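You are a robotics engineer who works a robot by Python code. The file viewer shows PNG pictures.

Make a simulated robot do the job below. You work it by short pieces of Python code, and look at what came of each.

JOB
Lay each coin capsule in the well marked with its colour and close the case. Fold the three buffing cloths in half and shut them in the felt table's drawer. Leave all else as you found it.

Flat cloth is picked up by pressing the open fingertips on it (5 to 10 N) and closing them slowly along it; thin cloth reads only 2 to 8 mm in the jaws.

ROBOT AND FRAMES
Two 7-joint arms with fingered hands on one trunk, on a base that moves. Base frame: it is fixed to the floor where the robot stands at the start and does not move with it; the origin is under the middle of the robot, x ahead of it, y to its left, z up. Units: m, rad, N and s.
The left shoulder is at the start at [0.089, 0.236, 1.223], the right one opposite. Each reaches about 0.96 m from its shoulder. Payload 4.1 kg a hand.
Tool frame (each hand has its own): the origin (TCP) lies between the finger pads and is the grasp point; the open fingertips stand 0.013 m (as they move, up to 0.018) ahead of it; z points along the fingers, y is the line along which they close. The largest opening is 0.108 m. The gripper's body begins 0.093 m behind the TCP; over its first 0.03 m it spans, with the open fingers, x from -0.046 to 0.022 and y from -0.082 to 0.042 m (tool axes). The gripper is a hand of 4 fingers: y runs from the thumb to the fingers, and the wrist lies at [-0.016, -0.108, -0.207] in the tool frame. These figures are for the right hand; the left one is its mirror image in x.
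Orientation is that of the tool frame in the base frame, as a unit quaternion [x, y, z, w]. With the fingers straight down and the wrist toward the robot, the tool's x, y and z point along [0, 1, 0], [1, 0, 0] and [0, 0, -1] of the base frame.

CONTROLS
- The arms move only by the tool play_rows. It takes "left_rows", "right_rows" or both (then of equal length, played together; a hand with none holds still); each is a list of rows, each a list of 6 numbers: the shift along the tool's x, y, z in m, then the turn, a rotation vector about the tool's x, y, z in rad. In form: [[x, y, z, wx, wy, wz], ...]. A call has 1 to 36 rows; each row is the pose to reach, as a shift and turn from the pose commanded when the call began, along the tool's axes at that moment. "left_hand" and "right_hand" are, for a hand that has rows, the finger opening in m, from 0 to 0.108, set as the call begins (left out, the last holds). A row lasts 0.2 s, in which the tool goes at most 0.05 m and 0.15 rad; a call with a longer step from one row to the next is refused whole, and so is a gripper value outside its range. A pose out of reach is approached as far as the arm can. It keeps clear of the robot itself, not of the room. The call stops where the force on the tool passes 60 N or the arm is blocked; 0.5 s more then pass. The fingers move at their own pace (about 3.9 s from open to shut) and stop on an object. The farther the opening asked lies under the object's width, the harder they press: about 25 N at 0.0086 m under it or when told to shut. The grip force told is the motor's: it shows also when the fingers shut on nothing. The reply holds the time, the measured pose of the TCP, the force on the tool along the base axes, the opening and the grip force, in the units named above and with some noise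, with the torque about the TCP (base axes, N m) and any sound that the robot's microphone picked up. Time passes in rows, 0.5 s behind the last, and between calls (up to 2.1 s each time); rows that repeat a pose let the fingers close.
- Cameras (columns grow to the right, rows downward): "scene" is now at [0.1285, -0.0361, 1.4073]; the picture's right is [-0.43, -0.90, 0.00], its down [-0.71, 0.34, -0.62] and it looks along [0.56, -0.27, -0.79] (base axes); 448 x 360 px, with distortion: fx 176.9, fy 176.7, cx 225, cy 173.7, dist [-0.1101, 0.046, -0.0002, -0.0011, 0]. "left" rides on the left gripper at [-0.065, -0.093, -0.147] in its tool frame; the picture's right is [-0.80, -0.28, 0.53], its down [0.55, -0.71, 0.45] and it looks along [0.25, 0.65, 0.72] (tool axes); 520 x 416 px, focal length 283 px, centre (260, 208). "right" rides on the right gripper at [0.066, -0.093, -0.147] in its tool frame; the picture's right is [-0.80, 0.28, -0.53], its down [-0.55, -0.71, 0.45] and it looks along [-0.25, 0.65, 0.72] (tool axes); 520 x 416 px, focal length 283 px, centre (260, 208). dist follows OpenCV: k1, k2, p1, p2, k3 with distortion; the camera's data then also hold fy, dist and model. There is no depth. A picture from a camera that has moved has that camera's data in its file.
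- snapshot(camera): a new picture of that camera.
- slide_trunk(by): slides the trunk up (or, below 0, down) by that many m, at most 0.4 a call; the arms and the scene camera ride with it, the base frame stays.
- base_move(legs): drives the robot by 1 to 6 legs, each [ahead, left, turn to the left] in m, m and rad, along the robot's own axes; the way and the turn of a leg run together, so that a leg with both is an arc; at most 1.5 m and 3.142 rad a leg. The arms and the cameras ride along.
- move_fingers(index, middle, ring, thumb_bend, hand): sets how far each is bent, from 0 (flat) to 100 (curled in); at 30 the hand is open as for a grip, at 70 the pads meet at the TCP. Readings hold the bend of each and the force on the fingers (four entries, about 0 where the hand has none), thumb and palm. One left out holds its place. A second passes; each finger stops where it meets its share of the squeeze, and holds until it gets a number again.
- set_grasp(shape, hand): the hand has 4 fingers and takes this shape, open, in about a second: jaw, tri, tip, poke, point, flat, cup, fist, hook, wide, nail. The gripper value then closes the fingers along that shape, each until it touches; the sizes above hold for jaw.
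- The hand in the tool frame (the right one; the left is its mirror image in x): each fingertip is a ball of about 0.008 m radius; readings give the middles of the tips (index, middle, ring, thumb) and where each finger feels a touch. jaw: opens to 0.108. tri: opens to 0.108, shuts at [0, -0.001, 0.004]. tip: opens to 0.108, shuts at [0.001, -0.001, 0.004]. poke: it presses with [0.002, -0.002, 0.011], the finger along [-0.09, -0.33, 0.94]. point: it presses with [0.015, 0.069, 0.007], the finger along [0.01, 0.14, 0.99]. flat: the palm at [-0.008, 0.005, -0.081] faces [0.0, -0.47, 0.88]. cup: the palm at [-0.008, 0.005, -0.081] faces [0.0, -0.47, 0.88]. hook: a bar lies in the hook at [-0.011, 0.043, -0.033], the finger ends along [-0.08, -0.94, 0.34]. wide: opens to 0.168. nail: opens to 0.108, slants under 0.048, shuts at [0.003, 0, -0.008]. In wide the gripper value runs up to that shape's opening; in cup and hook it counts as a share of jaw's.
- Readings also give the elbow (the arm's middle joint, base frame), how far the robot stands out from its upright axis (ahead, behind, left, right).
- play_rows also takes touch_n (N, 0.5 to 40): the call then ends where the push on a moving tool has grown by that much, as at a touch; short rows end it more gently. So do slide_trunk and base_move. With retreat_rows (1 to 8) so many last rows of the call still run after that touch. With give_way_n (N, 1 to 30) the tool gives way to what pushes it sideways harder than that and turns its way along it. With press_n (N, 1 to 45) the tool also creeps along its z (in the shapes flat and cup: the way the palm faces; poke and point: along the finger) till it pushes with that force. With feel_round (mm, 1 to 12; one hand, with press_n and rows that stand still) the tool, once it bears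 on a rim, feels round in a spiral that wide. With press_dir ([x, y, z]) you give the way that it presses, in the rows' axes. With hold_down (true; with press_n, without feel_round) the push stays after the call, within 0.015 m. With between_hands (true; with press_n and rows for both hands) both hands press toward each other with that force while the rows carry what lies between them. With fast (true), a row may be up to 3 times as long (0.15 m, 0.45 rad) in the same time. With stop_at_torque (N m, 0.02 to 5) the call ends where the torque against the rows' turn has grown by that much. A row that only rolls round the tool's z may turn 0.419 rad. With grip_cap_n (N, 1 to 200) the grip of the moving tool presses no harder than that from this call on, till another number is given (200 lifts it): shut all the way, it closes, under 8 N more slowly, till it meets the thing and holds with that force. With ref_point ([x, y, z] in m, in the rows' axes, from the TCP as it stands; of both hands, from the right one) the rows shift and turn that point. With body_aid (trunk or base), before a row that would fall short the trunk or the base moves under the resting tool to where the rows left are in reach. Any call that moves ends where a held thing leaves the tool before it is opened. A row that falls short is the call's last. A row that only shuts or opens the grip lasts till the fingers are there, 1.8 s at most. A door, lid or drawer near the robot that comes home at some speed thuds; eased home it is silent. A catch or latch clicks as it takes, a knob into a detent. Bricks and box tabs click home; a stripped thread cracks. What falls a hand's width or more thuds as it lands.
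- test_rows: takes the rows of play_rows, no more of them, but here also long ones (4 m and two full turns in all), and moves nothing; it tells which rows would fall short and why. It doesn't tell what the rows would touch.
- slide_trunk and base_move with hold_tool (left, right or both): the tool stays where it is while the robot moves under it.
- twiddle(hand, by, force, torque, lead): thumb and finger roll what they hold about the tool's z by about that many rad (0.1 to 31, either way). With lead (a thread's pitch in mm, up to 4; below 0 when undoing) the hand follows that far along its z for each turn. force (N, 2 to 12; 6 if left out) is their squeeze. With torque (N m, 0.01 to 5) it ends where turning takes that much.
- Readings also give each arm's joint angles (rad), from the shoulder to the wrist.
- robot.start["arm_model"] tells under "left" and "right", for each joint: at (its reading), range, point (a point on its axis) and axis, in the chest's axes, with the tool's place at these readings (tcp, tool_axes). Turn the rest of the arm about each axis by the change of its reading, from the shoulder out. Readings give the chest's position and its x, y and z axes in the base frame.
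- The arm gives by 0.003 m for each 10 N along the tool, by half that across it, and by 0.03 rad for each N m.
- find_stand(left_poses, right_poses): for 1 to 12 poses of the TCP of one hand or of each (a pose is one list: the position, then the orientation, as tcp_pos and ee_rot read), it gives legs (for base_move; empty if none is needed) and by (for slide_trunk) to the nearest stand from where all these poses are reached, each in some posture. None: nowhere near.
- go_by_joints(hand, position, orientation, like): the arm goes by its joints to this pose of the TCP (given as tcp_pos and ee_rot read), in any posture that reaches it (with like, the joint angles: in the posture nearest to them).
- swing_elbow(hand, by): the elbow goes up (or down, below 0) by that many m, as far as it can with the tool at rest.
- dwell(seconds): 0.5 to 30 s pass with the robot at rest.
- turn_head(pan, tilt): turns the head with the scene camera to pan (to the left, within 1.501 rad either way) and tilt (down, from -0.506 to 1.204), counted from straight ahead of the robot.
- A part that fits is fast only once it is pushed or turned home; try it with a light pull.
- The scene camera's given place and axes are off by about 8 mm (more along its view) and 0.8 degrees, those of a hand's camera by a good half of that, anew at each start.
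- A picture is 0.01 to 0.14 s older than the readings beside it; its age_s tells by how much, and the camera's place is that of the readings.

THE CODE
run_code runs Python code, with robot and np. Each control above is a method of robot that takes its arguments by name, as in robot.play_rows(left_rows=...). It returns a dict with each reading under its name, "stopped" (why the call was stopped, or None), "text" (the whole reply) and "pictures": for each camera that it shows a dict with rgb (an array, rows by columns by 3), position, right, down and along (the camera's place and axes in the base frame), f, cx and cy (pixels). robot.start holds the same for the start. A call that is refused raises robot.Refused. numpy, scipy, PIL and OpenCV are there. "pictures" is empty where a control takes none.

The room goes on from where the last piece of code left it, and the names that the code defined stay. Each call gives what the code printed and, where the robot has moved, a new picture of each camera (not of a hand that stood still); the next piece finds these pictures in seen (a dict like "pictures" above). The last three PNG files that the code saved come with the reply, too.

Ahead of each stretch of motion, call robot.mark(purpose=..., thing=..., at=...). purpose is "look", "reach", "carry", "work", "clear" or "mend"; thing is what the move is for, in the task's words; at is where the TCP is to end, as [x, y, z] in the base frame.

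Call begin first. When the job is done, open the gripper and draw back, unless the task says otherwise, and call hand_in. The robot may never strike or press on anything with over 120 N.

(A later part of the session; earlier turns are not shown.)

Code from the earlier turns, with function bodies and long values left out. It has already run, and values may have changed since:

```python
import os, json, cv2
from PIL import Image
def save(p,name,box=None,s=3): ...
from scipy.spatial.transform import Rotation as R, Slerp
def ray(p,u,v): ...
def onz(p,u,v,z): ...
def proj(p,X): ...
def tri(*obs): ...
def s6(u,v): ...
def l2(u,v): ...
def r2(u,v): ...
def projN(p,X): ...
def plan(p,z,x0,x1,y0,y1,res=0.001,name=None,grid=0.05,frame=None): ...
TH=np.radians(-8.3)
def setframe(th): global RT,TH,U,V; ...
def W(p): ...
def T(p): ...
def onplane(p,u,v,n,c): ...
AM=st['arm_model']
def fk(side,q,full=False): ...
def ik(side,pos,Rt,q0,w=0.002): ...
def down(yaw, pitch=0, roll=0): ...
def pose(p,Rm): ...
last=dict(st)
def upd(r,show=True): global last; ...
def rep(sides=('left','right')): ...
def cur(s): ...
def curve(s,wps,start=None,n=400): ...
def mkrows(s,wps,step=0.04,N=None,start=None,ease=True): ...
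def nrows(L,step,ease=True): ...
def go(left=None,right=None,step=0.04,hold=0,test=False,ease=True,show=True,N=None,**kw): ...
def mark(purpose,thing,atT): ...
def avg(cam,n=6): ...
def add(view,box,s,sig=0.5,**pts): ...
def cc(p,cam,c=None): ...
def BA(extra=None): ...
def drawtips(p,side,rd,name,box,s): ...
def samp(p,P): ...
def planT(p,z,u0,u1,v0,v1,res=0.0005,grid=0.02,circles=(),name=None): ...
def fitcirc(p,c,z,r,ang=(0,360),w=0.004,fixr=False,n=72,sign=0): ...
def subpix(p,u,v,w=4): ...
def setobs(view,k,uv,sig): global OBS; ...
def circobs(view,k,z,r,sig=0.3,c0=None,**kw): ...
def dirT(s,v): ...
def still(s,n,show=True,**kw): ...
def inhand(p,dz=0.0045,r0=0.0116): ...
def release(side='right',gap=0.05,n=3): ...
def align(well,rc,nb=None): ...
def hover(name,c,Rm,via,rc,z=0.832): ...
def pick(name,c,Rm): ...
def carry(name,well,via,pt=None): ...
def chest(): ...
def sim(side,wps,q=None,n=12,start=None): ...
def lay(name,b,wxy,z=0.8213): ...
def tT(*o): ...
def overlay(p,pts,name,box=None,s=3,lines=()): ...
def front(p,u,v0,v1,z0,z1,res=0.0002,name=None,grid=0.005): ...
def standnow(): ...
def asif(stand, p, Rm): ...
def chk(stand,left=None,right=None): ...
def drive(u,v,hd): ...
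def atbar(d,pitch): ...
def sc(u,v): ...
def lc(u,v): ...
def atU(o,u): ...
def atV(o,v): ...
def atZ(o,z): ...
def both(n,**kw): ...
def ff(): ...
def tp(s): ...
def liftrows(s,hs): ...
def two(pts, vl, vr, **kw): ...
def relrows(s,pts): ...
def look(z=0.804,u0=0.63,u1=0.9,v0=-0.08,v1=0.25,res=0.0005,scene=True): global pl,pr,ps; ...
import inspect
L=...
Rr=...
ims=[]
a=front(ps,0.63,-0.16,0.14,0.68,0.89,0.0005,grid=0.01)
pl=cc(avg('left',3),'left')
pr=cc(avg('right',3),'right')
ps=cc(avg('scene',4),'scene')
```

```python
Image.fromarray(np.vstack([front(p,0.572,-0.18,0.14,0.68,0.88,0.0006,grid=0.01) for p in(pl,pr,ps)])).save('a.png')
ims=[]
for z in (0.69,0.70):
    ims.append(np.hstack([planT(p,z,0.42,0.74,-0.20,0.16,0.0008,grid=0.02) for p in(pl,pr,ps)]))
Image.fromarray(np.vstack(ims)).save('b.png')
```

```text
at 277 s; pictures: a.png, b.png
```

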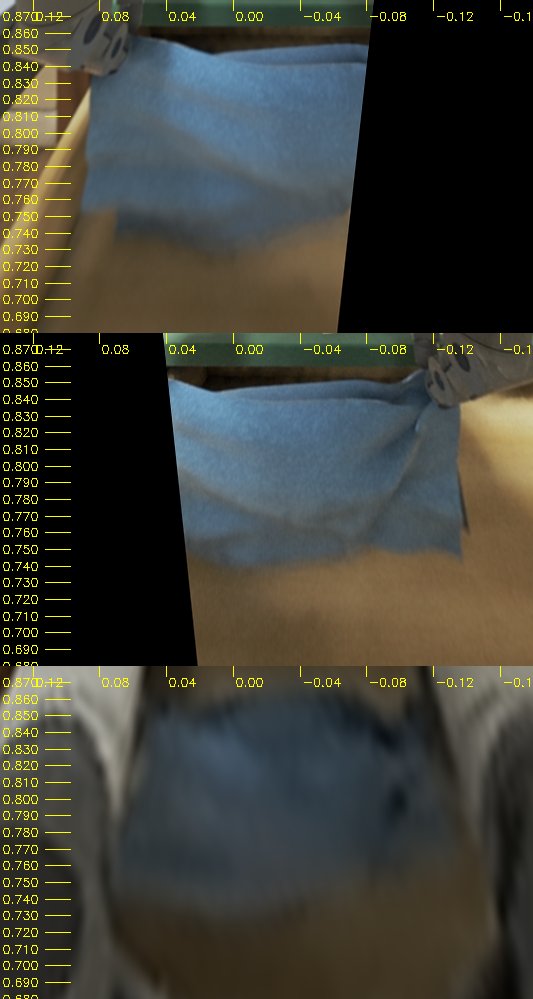

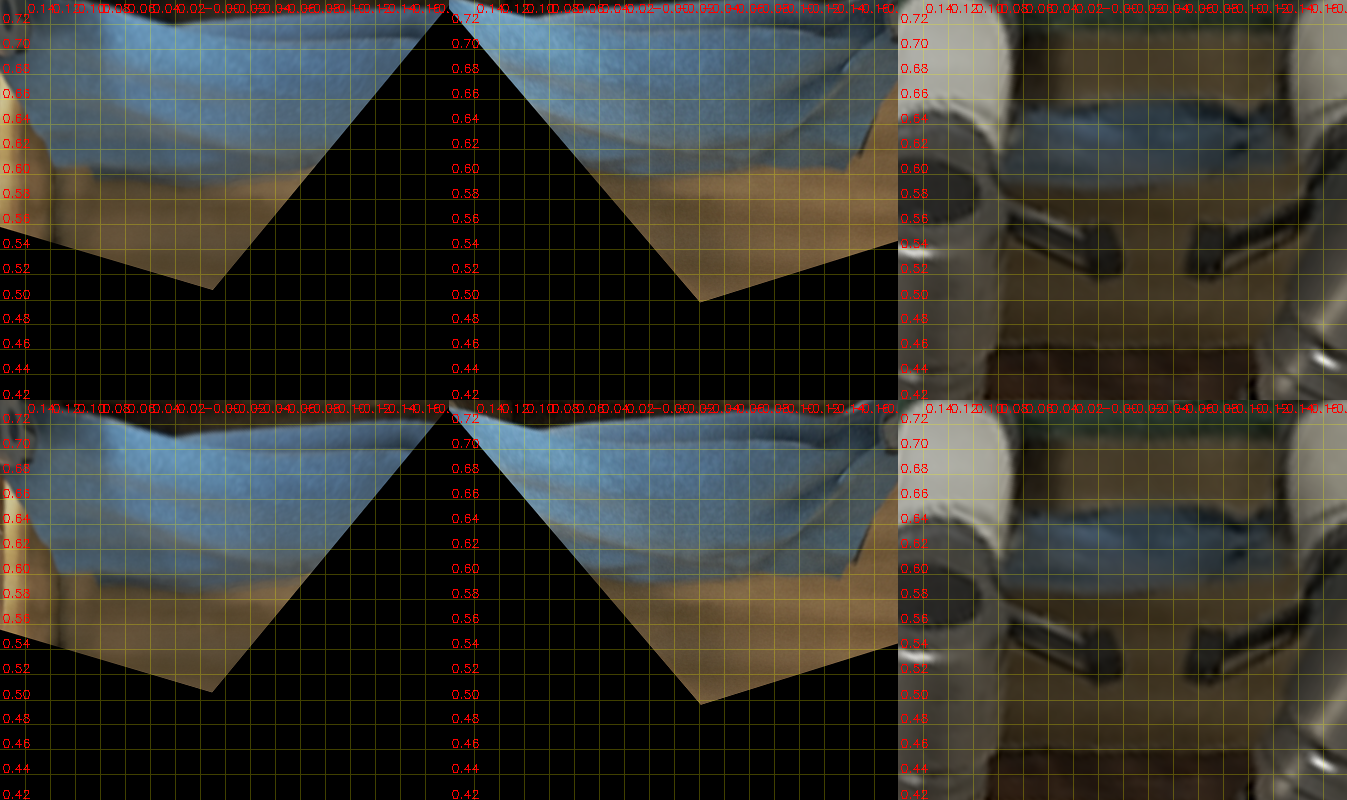

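```python
mark('carry','blue cloth',[0.523,0.0695,0.714])
two([(0.612,0.852,13),(0.637,0.83,12)],0.0695,-0.1205,N=6)
two([(0.618,0.813,12),(0.593,0.79,12),(0.558,0.753,11),(0.523,0.715,10)],0.0695,-0.1205,N=13)
look(0.695,0.44,0.70,-0.18,0.14,0.0006)
```

```text
t 279.0 stopped: None
  left T [0.6371 0.0696 0.8302] yaw 0.2 z [ 0.209  0.001 -0.978] F [1.  0.2 1.7] gap 0.0 grip 5.7 elbowT [0.418 0.414 1.044] q [ 0.61  0.51 -1.48  1.87 -0.23 -1.45  1.69]
  right T [ 0.6368 -0.1202  0.8304] yaw -0.0 z [ 0.21   0.003 -0.978] F [-0.2 -0.2  1.3] gap 0.0 grip 6.2 elbowT [ 0.258 -0.384  0.991] q [ 0.14  0.56 -0.92  1.97 -0.33 -1.16  1.18]
t 282.1 stopped: None
  left T [0.5221 0.0693 0.7151] yaw -0.1 z [ 0.174 -0.003 -0.985] F [2.4 0.2 1.7] gap 0.0 grip 5.6 elbowT [0.344 0.406 0.995] q [ 0.41  0.45 -1.65  1.7  -0.46 -1.38  1.87]
  right T [ 0.5237 -0.121   0.7146] yaw 0.1 z [ 0.178 -0.004 -0.984] F [-0.  -1.9 -0.3] gap 0.0 grip 6.1 elbowT [ 0.157 -0.374  0.979] q [-0.11  0.53 -0.98  1.78 -0.66 -0.93  1.38]
at 282 s; pictures: scene, right, left, a.png, b.png
```

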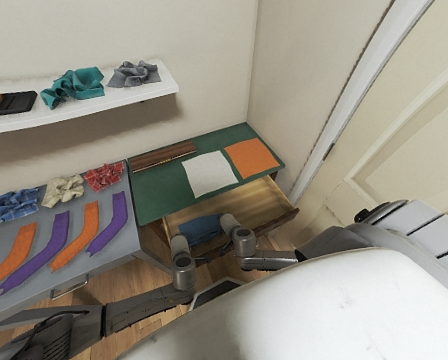

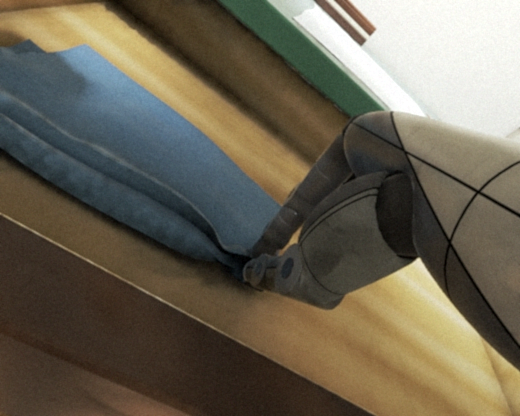

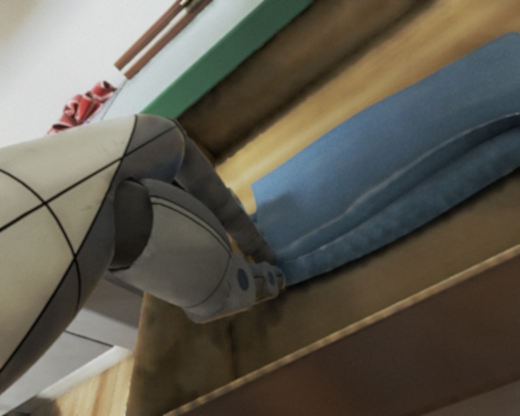

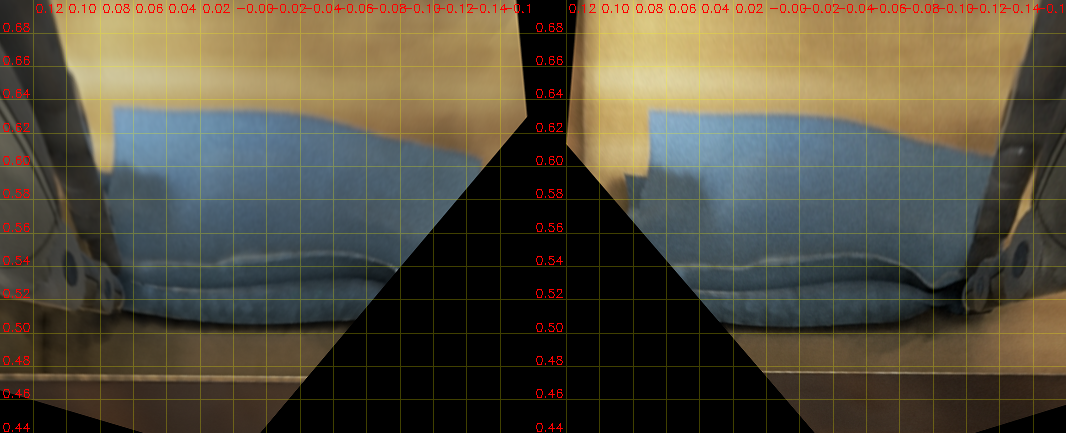

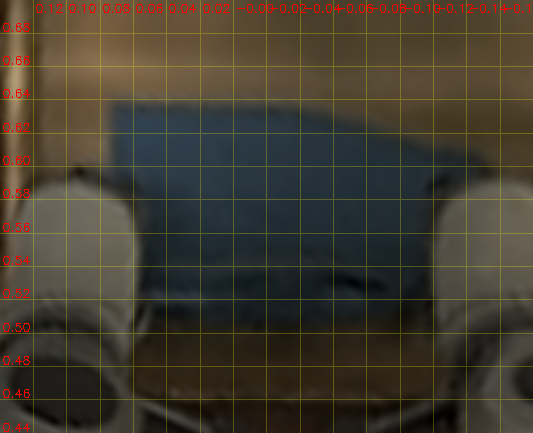

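```python
save(np.clip(pr['rgb']*1.5,0,255),'a.png',(0,20,300,310),3.4);save(np.clip(pl['rgb']*1.5,0,255),'b.png',(220,20,520,310),3.4)
L=[(W([0.505,0.0695,0.716]),down(0,1)),(W([0.484,0.0695,0.714]),down(0,-8))]
Rr=[(W([0.505,-0.1205,0.716]),down(0,1)),(W([0.484,-0.1205,0.714]),down(0,-8))]
for s,w in(('left',L),('right',Rr)):
    for q,e,el,wr in sim(s,w,n=3): print(s,np.round(q,2),np.round(e,4),np.round(el,3),np.round(wr,3))
print(atU((pl,400,297),0.437),atZ((pl,400,297),0.772), atZ((pr,100,268),0.772))
```

```text
left [ 0.42  0.46 -1.63  1.76 -0.33 -1.38  1.82] 0.0 [0.348 0.409 0.999] [0.389 0.086 0.915]
left [ 0.43  0.47 -1.61  1.8  -0.21 -1.39  1.77] 0.0 [0.351 0.411 1.001] [0.398 0.086 0.926]
left [ 0.44  0.47 -1.59  1.84 -0.09 -1.4   1.73] 0.0 [0.354 0.412 1.003] [0.406 0.086 0.934]
right [-0.08  0.55 -1.01  1.84 -0.49 -1.02  1.29] 0.0 [ 0.168 -0.38   0.982] [ 0.389 -0.137  0.914]
right [-0.06  0.57 -1.02  1.89 -0.34 -1.11  1.23] 0.0 [ 0.178 -0.384  0.984] [ 0.397 -0.137  0.926]
right [-0.03  0.57 -1.02  1.93 -0.21 -1.19  1.18] 0.0 [ 0.186 -0.387  0.985] [ 0.406 -0.137  0.934]
[0.437  0.0076 0.7834] [0.4421 0.0079 0.772 ] [ 0.437  -0.0512  0.772 ]
at 282 s; pictures: a.png, b.png
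```

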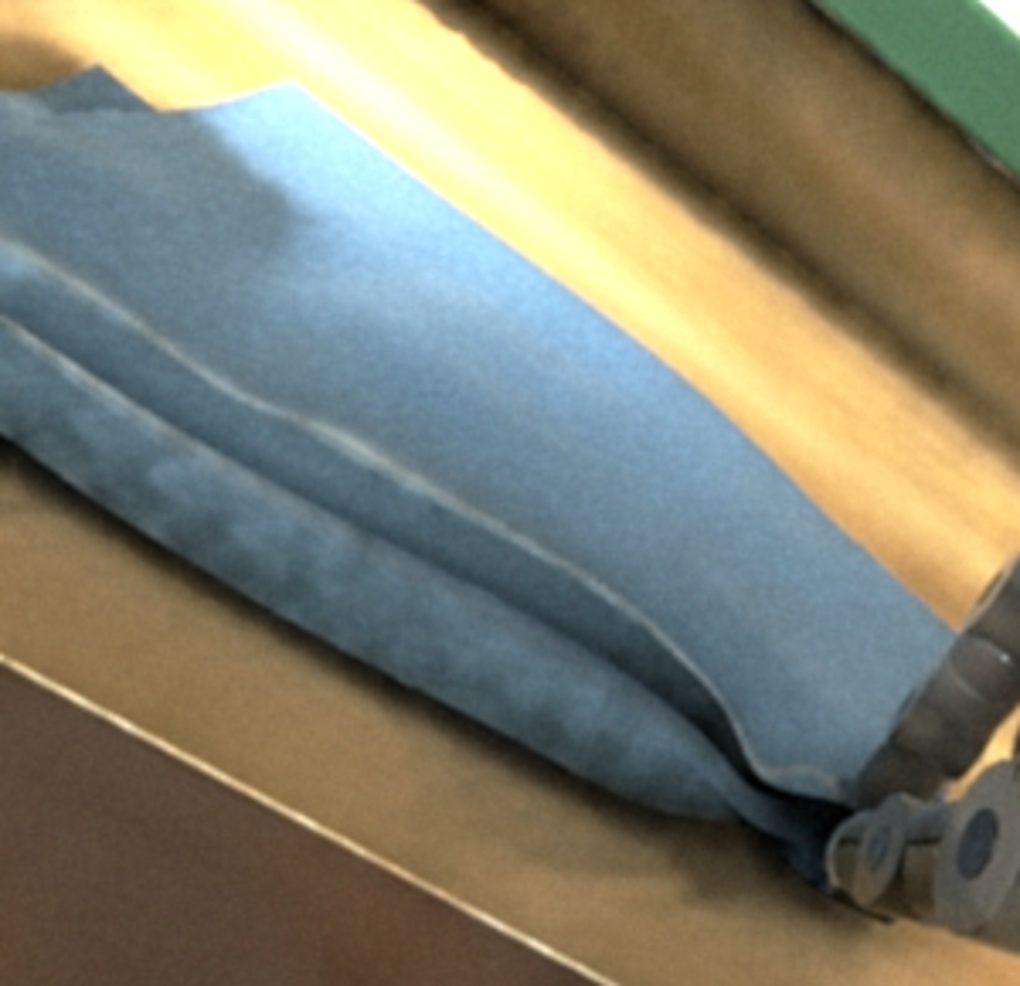

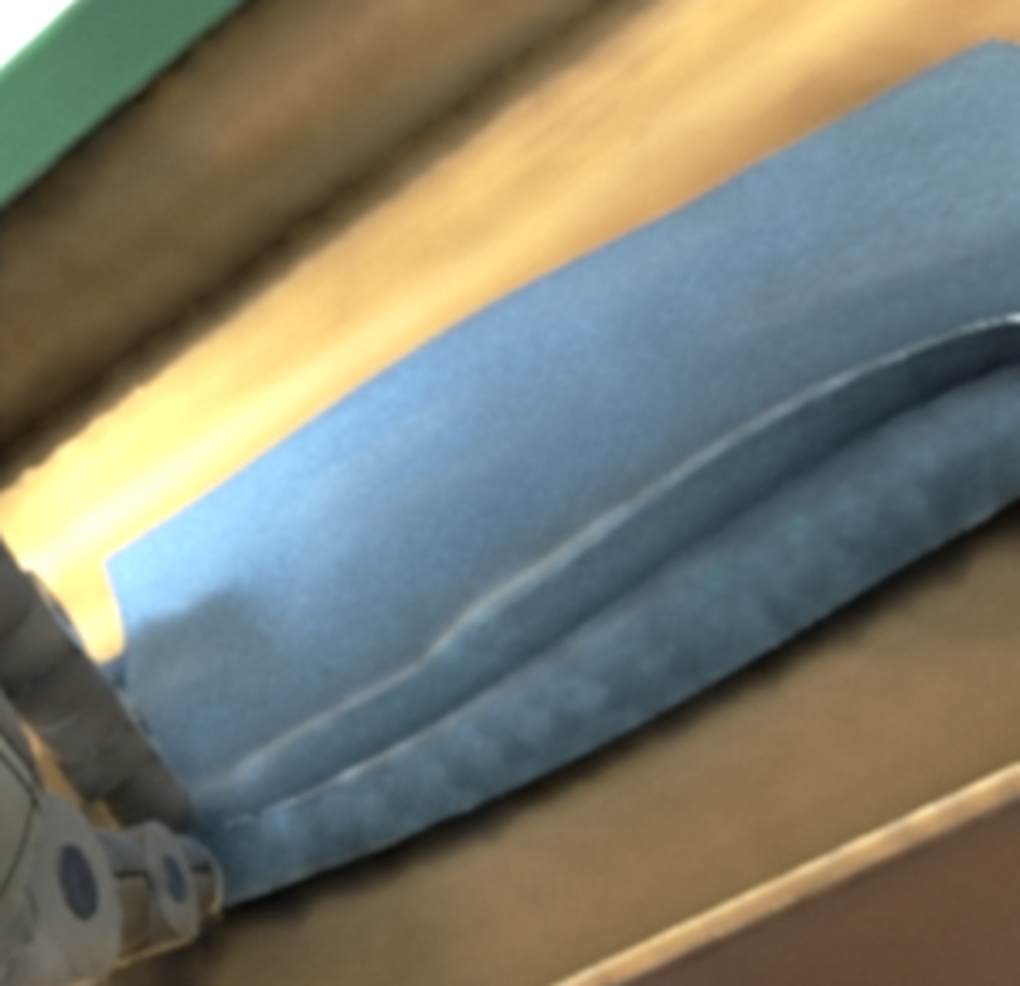

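```python
mark('work','blue cloth',[0.484,0.0695,0.714])
go(left=L,right=Rr,N=8,touch_n=9)
look(0.695,0.44,0.70,-0.18,0.14,0.0006)
```

```text
t 284.4 stopped: None
  left T [0.484  0.0693 0.714 ] yaw -0.1 z [-0.14   0.003 -0.99 ] F [ 4.4  1.5 -1.7] gap 0.0 grip 6.0 elbowT [0.351 0.412 1.001] q [ 0.43  0.47 -1.58  1.84 -0.1  -1.41  1.72]
  right T [ 0.4833 -0.1201  0.7141] yaw -0.2 z [-0.144  0.001 -0.99 ] F [0.9 0.2 0.8] gap 0.0 grip 6.1 elbowT [ 0.185 -0.386  0.985] q [-0.04  0.57 -1.02  1.94 -0.21 -1.2   1.18]
at 284 s; pictures: scene, right, left, a.png, b.png
```

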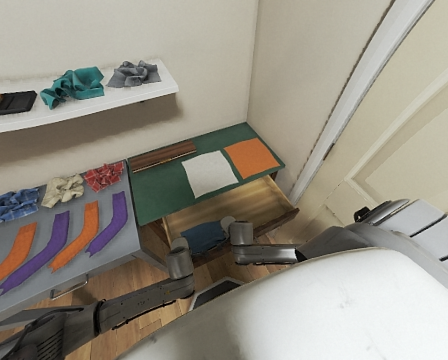

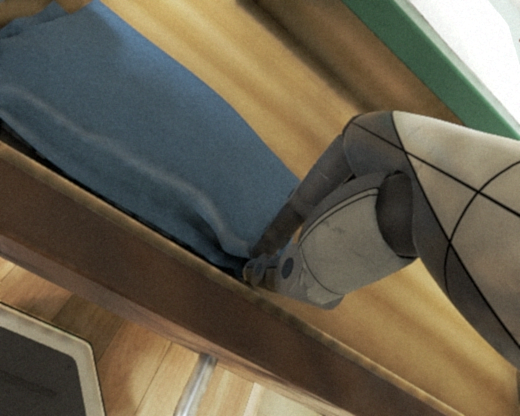

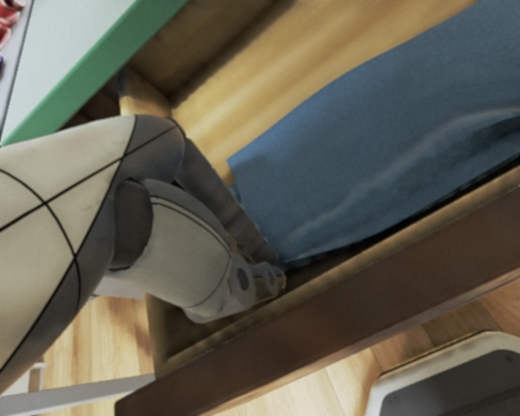

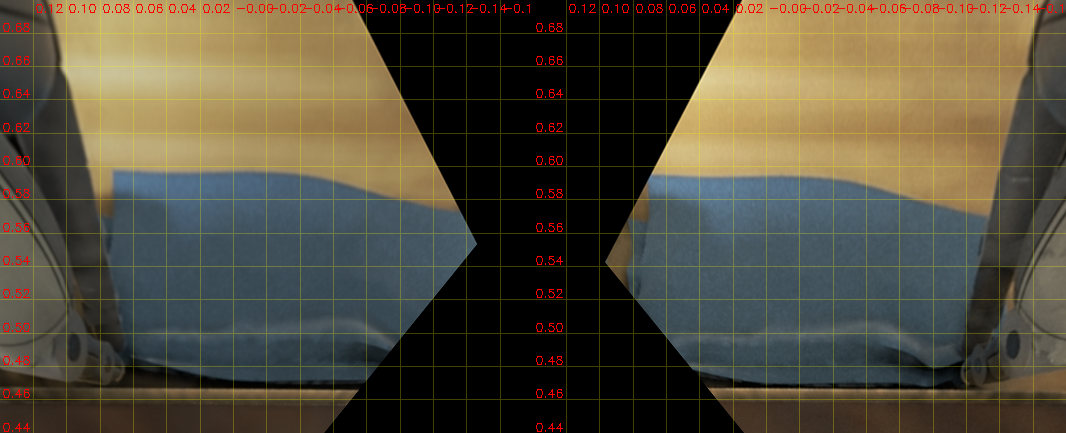

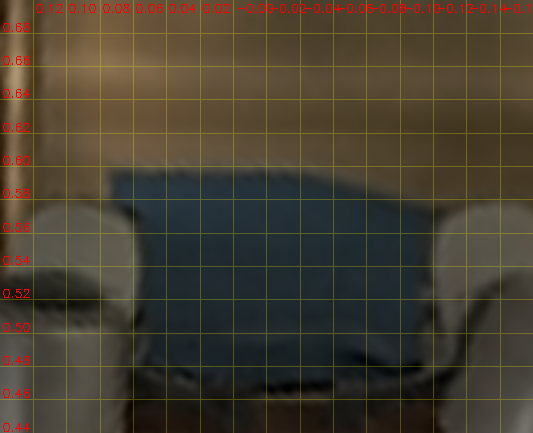

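```python
mark('clear','blue cloth',[0.53,0.0695,0.81])
both(3,left_hand=0.024,right_hand=0.024,grip_cap_n=20)
two([(0.488,0.735,-8),(0.505,0.775,-2),(0.535,0.815,6)],0.0695,-0.1205,N=7)
look(0.695,0.42,0.66,-0.18,0.14,0.0006)
```

```text
t 288.0 stopped: None
  left T [0.532  0.0694 0.8159] yaw 0.0 z [ 0.109  0.004 -0.994] F [ 2.8  0.7 -1.7] gap 0.0268 grip 0.1 elbowT [0.378 0.421 1.02 ] q [ 0.5   0.51 -1.57  2.03 -0.27 -1.6   1.71]
  right T [ 0.5323 -0.1203  0.8158] yaw 0.2 z [ 0.112  0.004 -0.994] F [ 0.3 -0.1  0.1] gap 0.0239 grip 0.0 elbowT [ 0.191 -0.399  0.992] q [-0.03  0.61 -0.98  2.13 -0.39 -1.25  1.18]
at 288 s; pictures: scene, right, left, a.png, b.png
```

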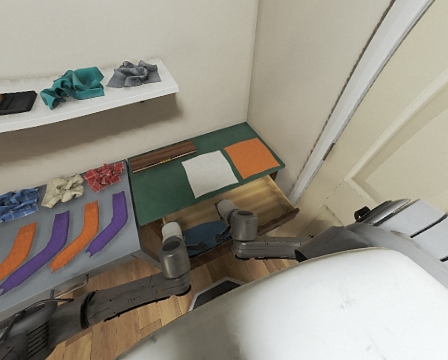

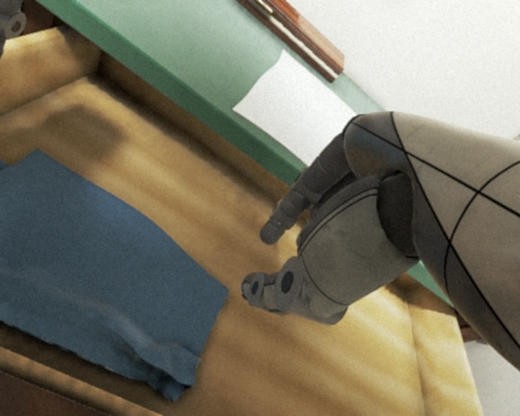

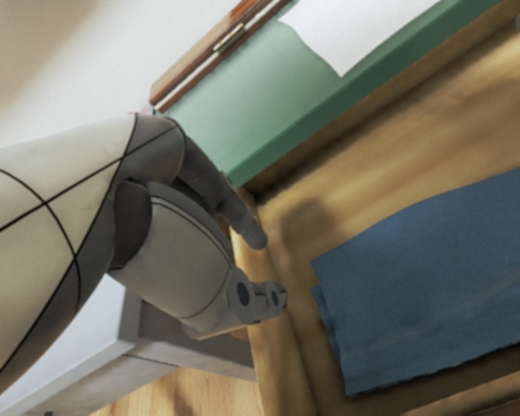

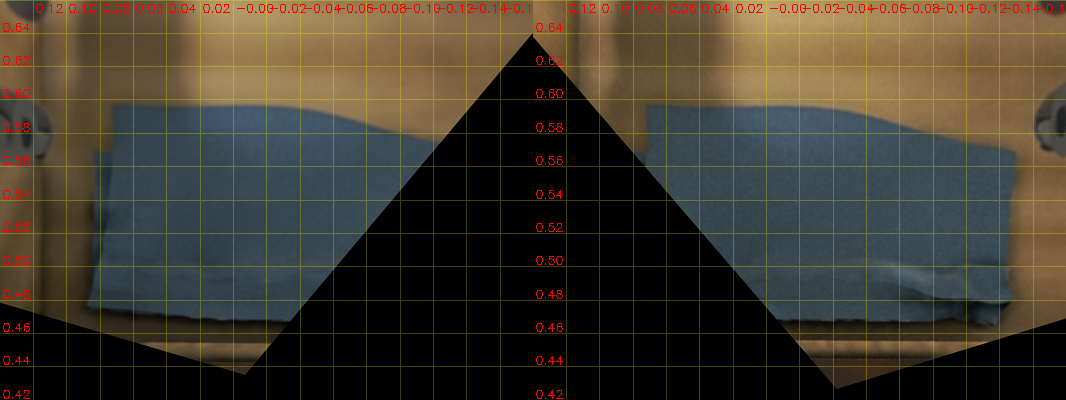

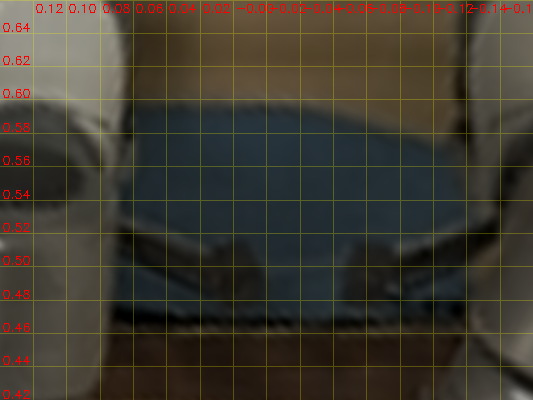

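```python
pl=cc(avg('left',10),'left');pr=cc(avg('right',10),'right')
save(np.clip(pl['rgb']*2,0,255),'a.png',(280,230,440,410),5.5);save(np.clip(pr['rgb']*2,0,255),'b.png',(80,250,260,416),5.5)
print(tT((pl,311,262),(pr,37,150)))
```

```text
(array([0.598 , 0.0725, 0.6918]), array([0.0001, 0.0001]))
at 288 s; pictures: a.png, b.png
```

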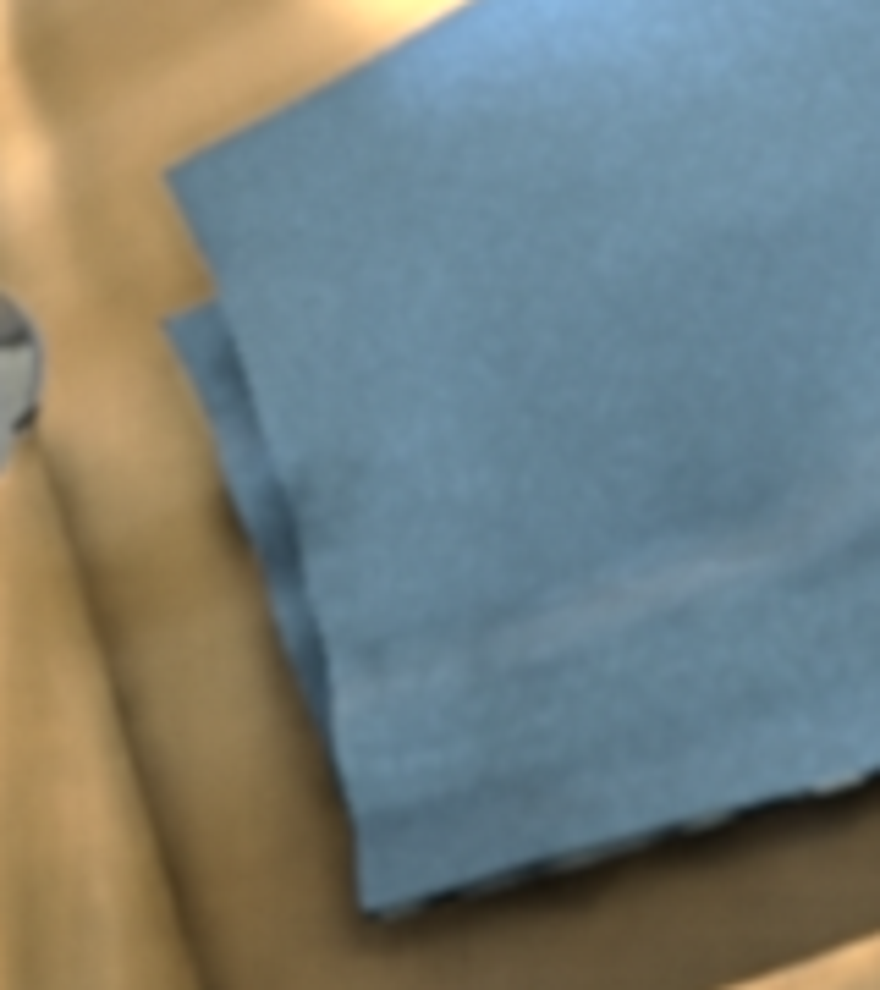

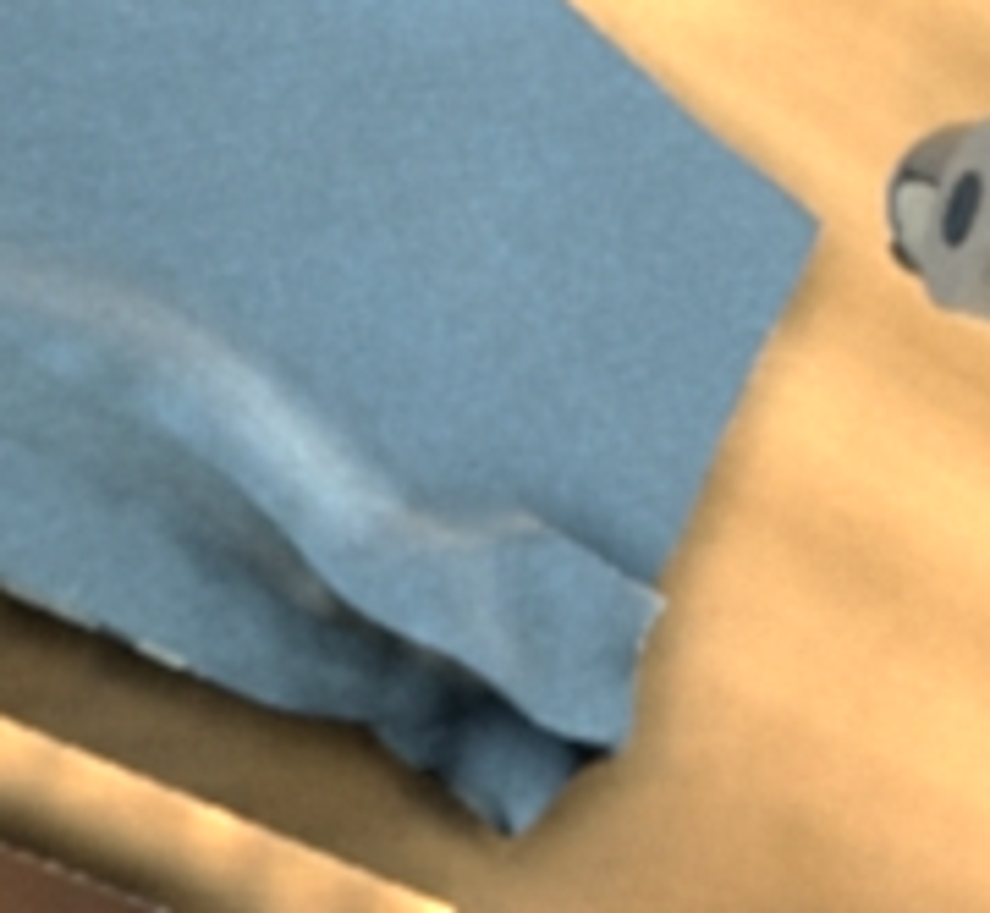

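```python
from scipy import ndimage as ndi
def enh(p,z,u0,u1,v0,v1,res=0.0003,lo=2,hi=98,sig=3):
    im=planT(p,z,u0,u1,v0,v1,res,grid=0).astype(float)
    m=(im[...,2]>im[...,0]*1.15)&(im.sum(-1)>30)
    g=ndi.gaussian_filter(im.mean(-1)*m,sig)/np.maximum(ndi.gaussian_filter(m*1.,sig),1e-3)
    bg=ndi.gaussian_filter(im.mean(-1)*m,40)/np.maximum(ndi.gaussian_filter(m*1.,40),1e-3)
    d=np.clip((g/np.maximum(bg,1)-1)*1500+128,0,255)*m
    o=np.stack([d]*3,-1).astype(np.uint8).copy()
    for x in np.arange(np.ceil(u0/0.02)*0.02,u1,0.02): cv2.putText(o,'%.2f'%x,(2,int((u1-x)/res)+4),0,0.45,(255,0,0),1)
    for x in np.arange(np.ceil(v0/0.04)*0.04,v1,0.04): cv2.putText(o,'%.2f'%x,(int((v1-x)/res),12),0,0.45,(255,0,0),1)
    return o
Image.fromarray(np.vstack([enh(p,0.694,0.455,0.61,-0.17,0.11) for p in(pl,pr)])).save('a.png')
```

```text
at 288 s; pictures: a.png
```

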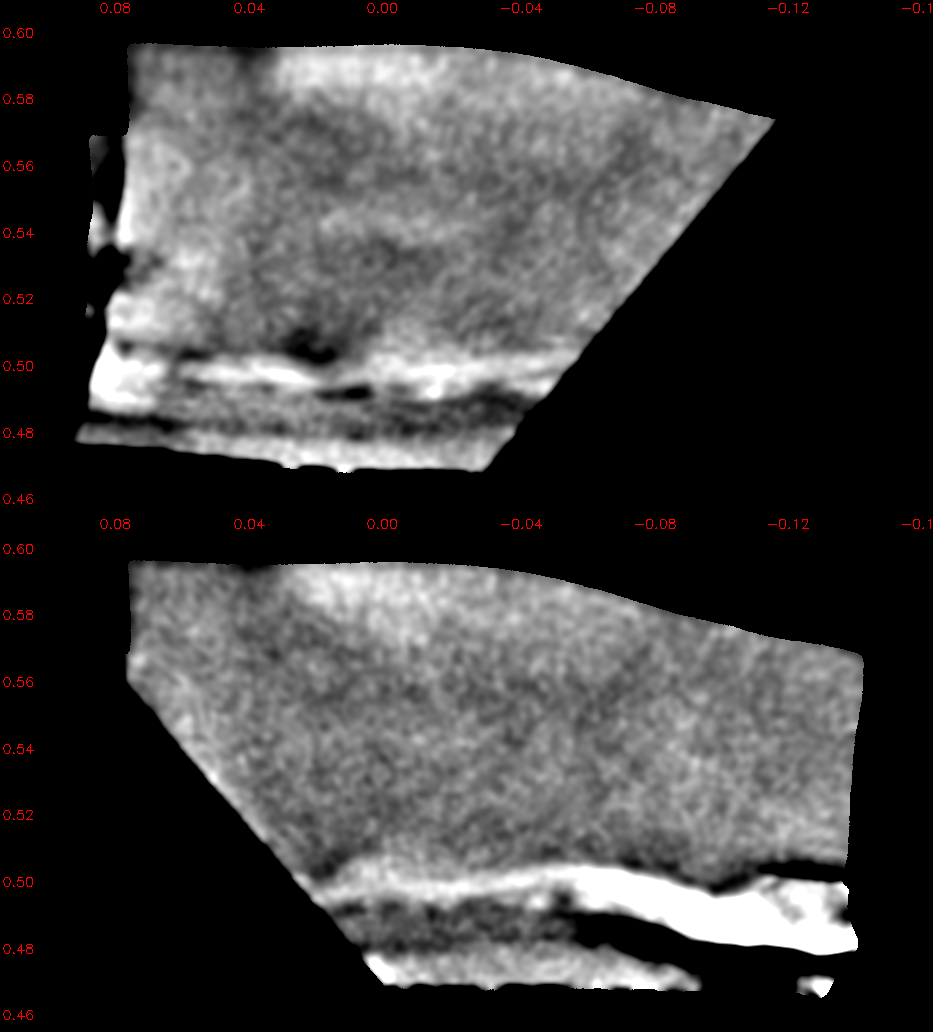

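```python
r=robot.snapshot(camera='scene');print(last['text'][:2500]);print([k for k in last])
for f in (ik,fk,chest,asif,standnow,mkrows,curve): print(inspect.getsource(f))
```

```text
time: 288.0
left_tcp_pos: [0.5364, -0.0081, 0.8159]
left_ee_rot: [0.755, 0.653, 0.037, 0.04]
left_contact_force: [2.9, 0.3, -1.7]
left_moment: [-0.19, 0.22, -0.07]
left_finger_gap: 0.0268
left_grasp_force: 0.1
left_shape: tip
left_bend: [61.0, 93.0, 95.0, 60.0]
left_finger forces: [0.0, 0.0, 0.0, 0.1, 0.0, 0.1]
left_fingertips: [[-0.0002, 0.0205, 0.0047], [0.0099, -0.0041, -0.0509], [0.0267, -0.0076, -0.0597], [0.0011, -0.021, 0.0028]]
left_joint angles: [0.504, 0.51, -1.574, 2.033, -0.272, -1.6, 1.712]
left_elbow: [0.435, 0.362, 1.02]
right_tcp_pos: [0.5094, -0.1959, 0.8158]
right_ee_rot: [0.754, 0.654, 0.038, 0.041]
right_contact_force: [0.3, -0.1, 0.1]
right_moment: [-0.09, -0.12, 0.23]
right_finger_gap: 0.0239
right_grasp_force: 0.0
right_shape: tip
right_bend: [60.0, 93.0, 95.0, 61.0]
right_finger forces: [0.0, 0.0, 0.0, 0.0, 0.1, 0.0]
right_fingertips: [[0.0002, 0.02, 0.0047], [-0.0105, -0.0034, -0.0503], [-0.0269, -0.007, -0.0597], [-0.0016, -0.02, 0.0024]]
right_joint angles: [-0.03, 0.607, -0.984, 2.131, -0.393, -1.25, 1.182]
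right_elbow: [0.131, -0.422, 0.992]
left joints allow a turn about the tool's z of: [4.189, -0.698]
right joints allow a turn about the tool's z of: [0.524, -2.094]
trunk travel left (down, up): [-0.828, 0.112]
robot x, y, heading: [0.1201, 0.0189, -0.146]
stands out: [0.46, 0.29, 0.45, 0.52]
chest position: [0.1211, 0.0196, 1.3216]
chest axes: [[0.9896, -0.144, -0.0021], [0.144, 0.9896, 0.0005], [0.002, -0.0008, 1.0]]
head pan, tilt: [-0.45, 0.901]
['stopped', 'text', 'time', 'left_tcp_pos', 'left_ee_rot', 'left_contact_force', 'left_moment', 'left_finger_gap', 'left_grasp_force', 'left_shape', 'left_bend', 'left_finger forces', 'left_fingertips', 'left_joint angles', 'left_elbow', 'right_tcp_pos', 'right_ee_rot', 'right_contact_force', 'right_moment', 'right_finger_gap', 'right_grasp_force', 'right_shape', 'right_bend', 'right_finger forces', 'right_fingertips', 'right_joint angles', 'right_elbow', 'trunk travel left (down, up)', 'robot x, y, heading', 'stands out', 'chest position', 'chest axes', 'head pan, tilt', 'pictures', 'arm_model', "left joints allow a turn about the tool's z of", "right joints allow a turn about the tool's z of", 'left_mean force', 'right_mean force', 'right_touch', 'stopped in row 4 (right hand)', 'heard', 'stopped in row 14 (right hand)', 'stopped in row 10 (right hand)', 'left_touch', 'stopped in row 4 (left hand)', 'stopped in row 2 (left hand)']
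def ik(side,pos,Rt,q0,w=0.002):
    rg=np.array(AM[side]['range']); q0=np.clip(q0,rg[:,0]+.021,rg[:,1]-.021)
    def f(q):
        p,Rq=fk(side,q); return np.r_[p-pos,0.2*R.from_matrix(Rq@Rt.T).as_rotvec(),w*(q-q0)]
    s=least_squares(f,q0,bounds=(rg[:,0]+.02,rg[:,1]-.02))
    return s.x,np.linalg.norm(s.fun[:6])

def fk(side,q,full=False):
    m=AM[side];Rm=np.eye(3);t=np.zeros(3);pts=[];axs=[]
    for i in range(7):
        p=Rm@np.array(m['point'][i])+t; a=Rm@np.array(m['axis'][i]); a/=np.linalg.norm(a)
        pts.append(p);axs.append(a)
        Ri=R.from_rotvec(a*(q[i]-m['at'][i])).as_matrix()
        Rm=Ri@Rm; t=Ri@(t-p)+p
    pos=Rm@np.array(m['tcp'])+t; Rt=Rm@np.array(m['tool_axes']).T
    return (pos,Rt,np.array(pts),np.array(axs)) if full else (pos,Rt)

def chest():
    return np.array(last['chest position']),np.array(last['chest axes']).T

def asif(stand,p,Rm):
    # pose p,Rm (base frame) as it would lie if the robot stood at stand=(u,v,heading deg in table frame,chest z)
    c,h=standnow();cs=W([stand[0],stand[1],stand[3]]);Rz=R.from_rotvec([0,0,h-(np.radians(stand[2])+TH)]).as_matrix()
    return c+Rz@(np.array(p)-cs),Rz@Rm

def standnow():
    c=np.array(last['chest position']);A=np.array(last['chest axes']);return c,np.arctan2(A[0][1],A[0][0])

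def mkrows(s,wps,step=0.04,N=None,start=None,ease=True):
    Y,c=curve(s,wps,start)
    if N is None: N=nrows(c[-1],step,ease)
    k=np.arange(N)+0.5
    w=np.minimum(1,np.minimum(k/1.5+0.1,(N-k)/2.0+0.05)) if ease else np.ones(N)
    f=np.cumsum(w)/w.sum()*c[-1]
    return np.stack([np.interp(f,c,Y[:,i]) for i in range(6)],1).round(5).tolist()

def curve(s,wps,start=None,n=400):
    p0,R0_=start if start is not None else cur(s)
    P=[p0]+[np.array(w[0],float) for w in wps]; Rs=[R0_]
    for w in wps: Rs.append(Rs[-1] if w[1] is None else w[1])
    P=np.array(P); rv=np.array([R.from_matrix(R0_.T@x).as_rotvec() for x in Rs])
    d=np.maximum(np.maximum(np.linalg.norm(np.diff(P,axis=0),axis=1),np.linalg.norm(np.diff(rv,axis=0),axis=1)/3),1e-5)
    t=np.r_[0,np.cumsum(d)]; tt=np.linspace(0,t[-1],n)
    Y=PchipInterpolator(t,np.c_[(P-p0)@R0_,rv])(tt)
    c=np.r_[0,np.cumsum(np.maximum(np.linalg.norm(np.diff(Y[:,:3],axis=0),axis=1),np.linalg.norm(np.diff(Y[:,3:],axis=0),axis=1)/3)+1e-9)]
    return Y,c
at 288 s; pictures: none, as the robot has not moved
```

```python
def vchest(st):
    a=np.radians(st[2])+TH;A=np.array([[np.cos(a),-np.sin(a),0],[np.sin(a),np.cos(a),0],[0,0,1]]);return W([st[0],st[1],st[3]]),A
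def vsim(side,st,poses,q,sub=4):
    c,A=vchest(st);out=[]
    p0,R0=fk(side,q);p0=A@p0+c;R0=A@R0
    for p,Rm in poses:
        p=W(p);rv=R.from_matrix(R0.T@Rm).as_rotvec()
        for k in range(1,sub+1):
            f=k/sub;q,e=ik(side,A.T@(p0+(p-p0)*f-c),A.T@R0@R.from_rotvec(rv*f).as_matrix(),q,w=0.003)
        pts=fk(side,q,True)[2]@A.T+c;out.append((q,e,T(pts[3]),T(pts[5])));p0,R0=p,Rm
    return out
def show(o):
    for q,e,el,wr in o: print('  ',np.round(q,2),'err %.4f'%e,'el',np.round(el,3),'wr',np.round(wr,3))
print(np.round(AM['right']['range'],2).tolist());print(np.round(AM['right']['point'],3))
qL=np.array(last['left_joint angles']);qR=np.array(last['right_joint angles'])
def path(v0,v1,u0=0.80,roll0=0):
    return [([0.70,v0,0.86],down(0,5,roll0)),([u0,v0,0.814],down(-1.7,0.4,roll0)),([u0-0.03,v0,0.945],down(0,8,roll0)),([0.64,v1,0.90],down(0,14)),([0.637,v1,0.83],down(0,10)),([0.56,v1,0.775],down(0,3)),([0.484,v1,0.714],down(0,-8))]
for st in [(0.118,0.039,0,1.32),(0.15,-0.03,0,1.32),(0.15,-0.03,-12,1.32)]:
    print(st);show(vsim('left',st,path(-0.079,-0.079),qL));print();show(vsim('right',st,path(-0.271,-0.271),qR))
```

```text
[[-1.15, 2.97], [-0.4, 2.57], [-2.57, 2.57], [0.03, 2.51], [-2.86, 2.86], [-2.01, 2.01], [-3.0, 3.0]]
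[[ 0.066 -0.165  0.001]
 [ 0.069 -0.239  0.001]
 [ 0.082 -0.224 -0.112]
 [ 0.142 -0.202 -0.375]
 [ 0.219 -0.244 -0.308]
 [ 0.312 -0.379 -0.141]
 [ 0.345 -0.379 -0.185]]
(0.118, 0.039, 0, 1.32)
   [ 0.83  0.14 -1.37  1.5   0.09 -1.46  1.58] err 0.0000 el [0.48  0.262 1.065] wr [ 0.574 -0.063  1.057]
   [ 0.95  0.03 -1.35  1.    0.29 -1.08  1.43] err 0.0000 el [0.5   0.211 1.096] wr [ 0.691 -0.06   1.02 ]
   [ 0.98  0.16 -1.27  1.48  0.19 -1.46  1.5 ] err 0.0000 el [0.52  0.256 1.115] wr [ 0.634 -0.063  1.135]
   [ 0.79  0.16 -1.47  1.73 -0.11 -1.67  1.67] err 0.0000 el [0.468 0.273 1.052] wr [ 0.485 -0.063  1.075]
   [ 0.74  0.14 -1.51  1.58 -0.1  -1.53  1.72] err 0.0000 el [0.451 0.271 1.037] wr [ 0.495 -0.063  1.015]
   [ 0.62  0.12 -1.58  1.59 -0.09 -1.54  1.75] err 0.0000 el [0.414 0.272 1.007] wr [ 0.441 -0.063  0.976]
   [ 0.51  0.1  -1.62  1.55 -0.01 -1.49  1.76] err 0.0000 el [0.376 0.27  0.985] wr [ 0.406 -0.063  0.934]

   [ 0.25  0.88 -0.76  1.93  0.18 -1.01  1.04] err 0.0000 el [ 0.294 -0.477  1.077] wr [ 0.574 -0.287  1.057]
   [ 0.49  0.73 -0.82  1.5   0.36 -0.91  0.92] err 0.0000 el [ 0.383 -0.421  1.073] wr [ 0.69  -0.284  1.02 ]
   [ 0.44  0.91 -0.72  1.91  0.34 -1.08  0.99] err 0.0000 el [ 0.353 -0.477  1.111] wr [ 0.634 -0.287  1.135]
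   [ 0.02  0.92 -0.67  2.15 -0.08 -0.99  1.12] err 0.0000 el [ 0.218 -0.493  1.075] wr [ 0.485 -0.287  1.075]
   [ 0.02  0.85 -0.72  1.99 -0.1  -0.9   1.11] err 0.0000 el [ 0.216 -0.474  1.054] wr [ 0.494 -0.287  1.015]
   [-0.1   0.85 -0.76  1.99 -0.12 -0.89  1.12] err 0.0000 el [ 0.171 -0.475  1.052] wr [ 0.441 -0.287  0.976]
   [-0.15  0.86 -0.84  1.95 -0.04 -0.91  1.1 ] err 0.0000 el [ 0.15  -0.474  1.053] wr [ 0.406 -0.287  0.934]
(0.15, -0.03, 0, 1.32)
   [ 0.75  0.32 -1.39  1.75  0.04 -1.51  1.59] err 0.0000 el [0.497 0.266 1.055] wr [ 0.574 -0.063  1.057]
   [ 0.85  0.25 -1.35  1.33  0.23 -1.18  1.47] err 0.0000 el [0.525 0.23  1.079] wr [ 0.691 -0.06   1.02 ]
   [ 0.9   0.34 -1.28  1.75  0.16 -1.53  1.51] err 0.0000 el [0.54  0.261 1.104] wr [ 0.634 -0.063  1.135]
   [ 0.71  0.32 -1.5   1.95 -0.18 -1.72  1.67] err 0.0000 el [0.483 0.273 1.043] wr [ 0.485 -0.063  1.075]
   [ 0.66  0.31 -1.54  1.8  -0.17 -1.57  1.72] err 0.0000 el [0.466 0.273 1.029] wr [ 0.495 -0.063  1.015]
   [ 0.55  0.29 -1.61  1.8  -0.17 -1.58  1.76] err 0.0000 el [0.426 0.273 1.001] wr [ 0.441 -0.063  0.976]
   [ 0.44  0.27 -1.65  1.75 -0.09 -1.52  1.78] err 0.0000 el [0.388 0.271 0.98 ] wr [ 0.406 -0.063  0.934]

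   [ 0.22  0.76 -0.8   2.02  0.05 -1.17  1.07] err 0.0000 el [ 0.322 -0.512  1.041] wr [ 0.574 -0.287  1.057]
   [ 0.44  0.64 -0.82  1.62  0.22 -1.05  0.99] err 0.0000 el [ 0.403 -0.464  1.044] wr [ 0.69  -0.284  1.02 ]
   [ 0.41  0.78 -0.74  2.02  0.2  -1.26  1.03] err 0.0000 el [ 0.387 -0.511  1.073] wr [ 0.634 -0.287  1.135]
   [ 0.03  0.8  -0.79  2.23 -0.22 -1.17  1.14] err 0.0000 el [ 0.252 -0.528  1.039] wr [ 0.485 -0.287  1.075]
   [ 0.02  0.75 -0.82  2.06 -0.23 -1.06  1.16] err 0.0000 el [ 0.245 -0.513  1.026] wr [ 0.494 -0.287  1.015]
   [-0.11  0.75 -0.87  2.06 -0.27 -1.04  1.18] err 0.0000 el [ 0.197 -0.513  1.025] wr [ 0.441 -0.287  0.976]
   [-0.17  0.75 -0.93  2.   -0.19 -1.04  1.17] err 0.0000 el [ 0.172 -0.511  1.026] wr [ 0.406 -0.287  0.934]
(0.15, -0.03, -12, 1.32)
   [ 0.65  0.52 -1.33  1.91  0.01 -1.59  1.69] err 0.0000 el [0.538 0.273 1.056] wr [ 0.574 -0.063  1.057]
   [ 0.75  0.49 -1.28  1.54  0.2  -1.27  1.57] err 0.0000 el [0.565 0.25  1.078] wr [ 0.691 -0.06   1.02 ]
   [ 0.8   0.57 -1.22  1.93  0.15 -1.62  1.6 ] err 0.0000 el [0.581 0.27  1.105] wr [ 0.634 -0.063  1.135]
   [ 0.62  0.5  -1.45  2.08 -0.22 -1.82  1.75] err 0.0000 el [0.526 0.27  1.044] wr [ 0.485 -0.063  1.075]
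   [ 0.57  0.49 -1.48  1.93 -0.2  -1.66  1.81] err 0.0000 el [0.509 0.273 1.031] wr [ 0.495 -0.063  1.015]
   [ 0.46  0.44 -1.55  1.9  -0.21 -1.66  1.86] err 0.0000 el [0.469 0.272 1.002] wr [ 0.441 -0.063  0.976]
   [ 0.37  0.4  -1.58  1.84 -0.13 -1.58  1.89] err 0.0000 el [0.431 0.27  0.982] wr [ 0.406 -0.063  0.934]

   [ 0.41  0.57 -0.92  1.89  0.09 -1.17  0.95] err 0.0000 el [ 0.301 -0.485  1.025] wr [ 0.574 -0.287  1.057]
   [ 0.61  0.42 -0.93  1.43  0.25 -1.02  0.88] err 0.0000 el [ 0.386 -0.434  1.042] wr [ 0.69  -0.284  1.02 ]
   [ 0.59  0.56 -0.86  1.86  0.22 -1.24  0.92] err 0.0000 el [ 0.367 -0.483  1.06 ] wr [ 0.634 -0.287  1.135]
   [ 0.24  0.64 -0.91  2.13 -0.15 -1.16  1.01] err 0.0000 el [ 0.232 -0.502  1.015] wr [ 0.485 -0.287  1.075]
   [ 0.21  0.61 -0.95  1.96 -0.16 -1.05  1.02] err 0.0000 el [ 0.224 -0.488  1.004] wr [ 0.494 -0.287  1.015]
   [ 0.09  0.64 -0.99  1.98 -0.18 -1.05  1.04] err 0.0000 el [ 0.173 -0.49   1.001] wr [ 0.441 -0.287  0.976]
   [ 0.02  0.66 -1.05  1.94 -0.1  -1.07  1.02] err 0.0000 el [ 0.144 -0.49   1.001] wr [ 0.406 -0.287  0.934]
at 288 s; pictures: none, as the robot has not moved
```

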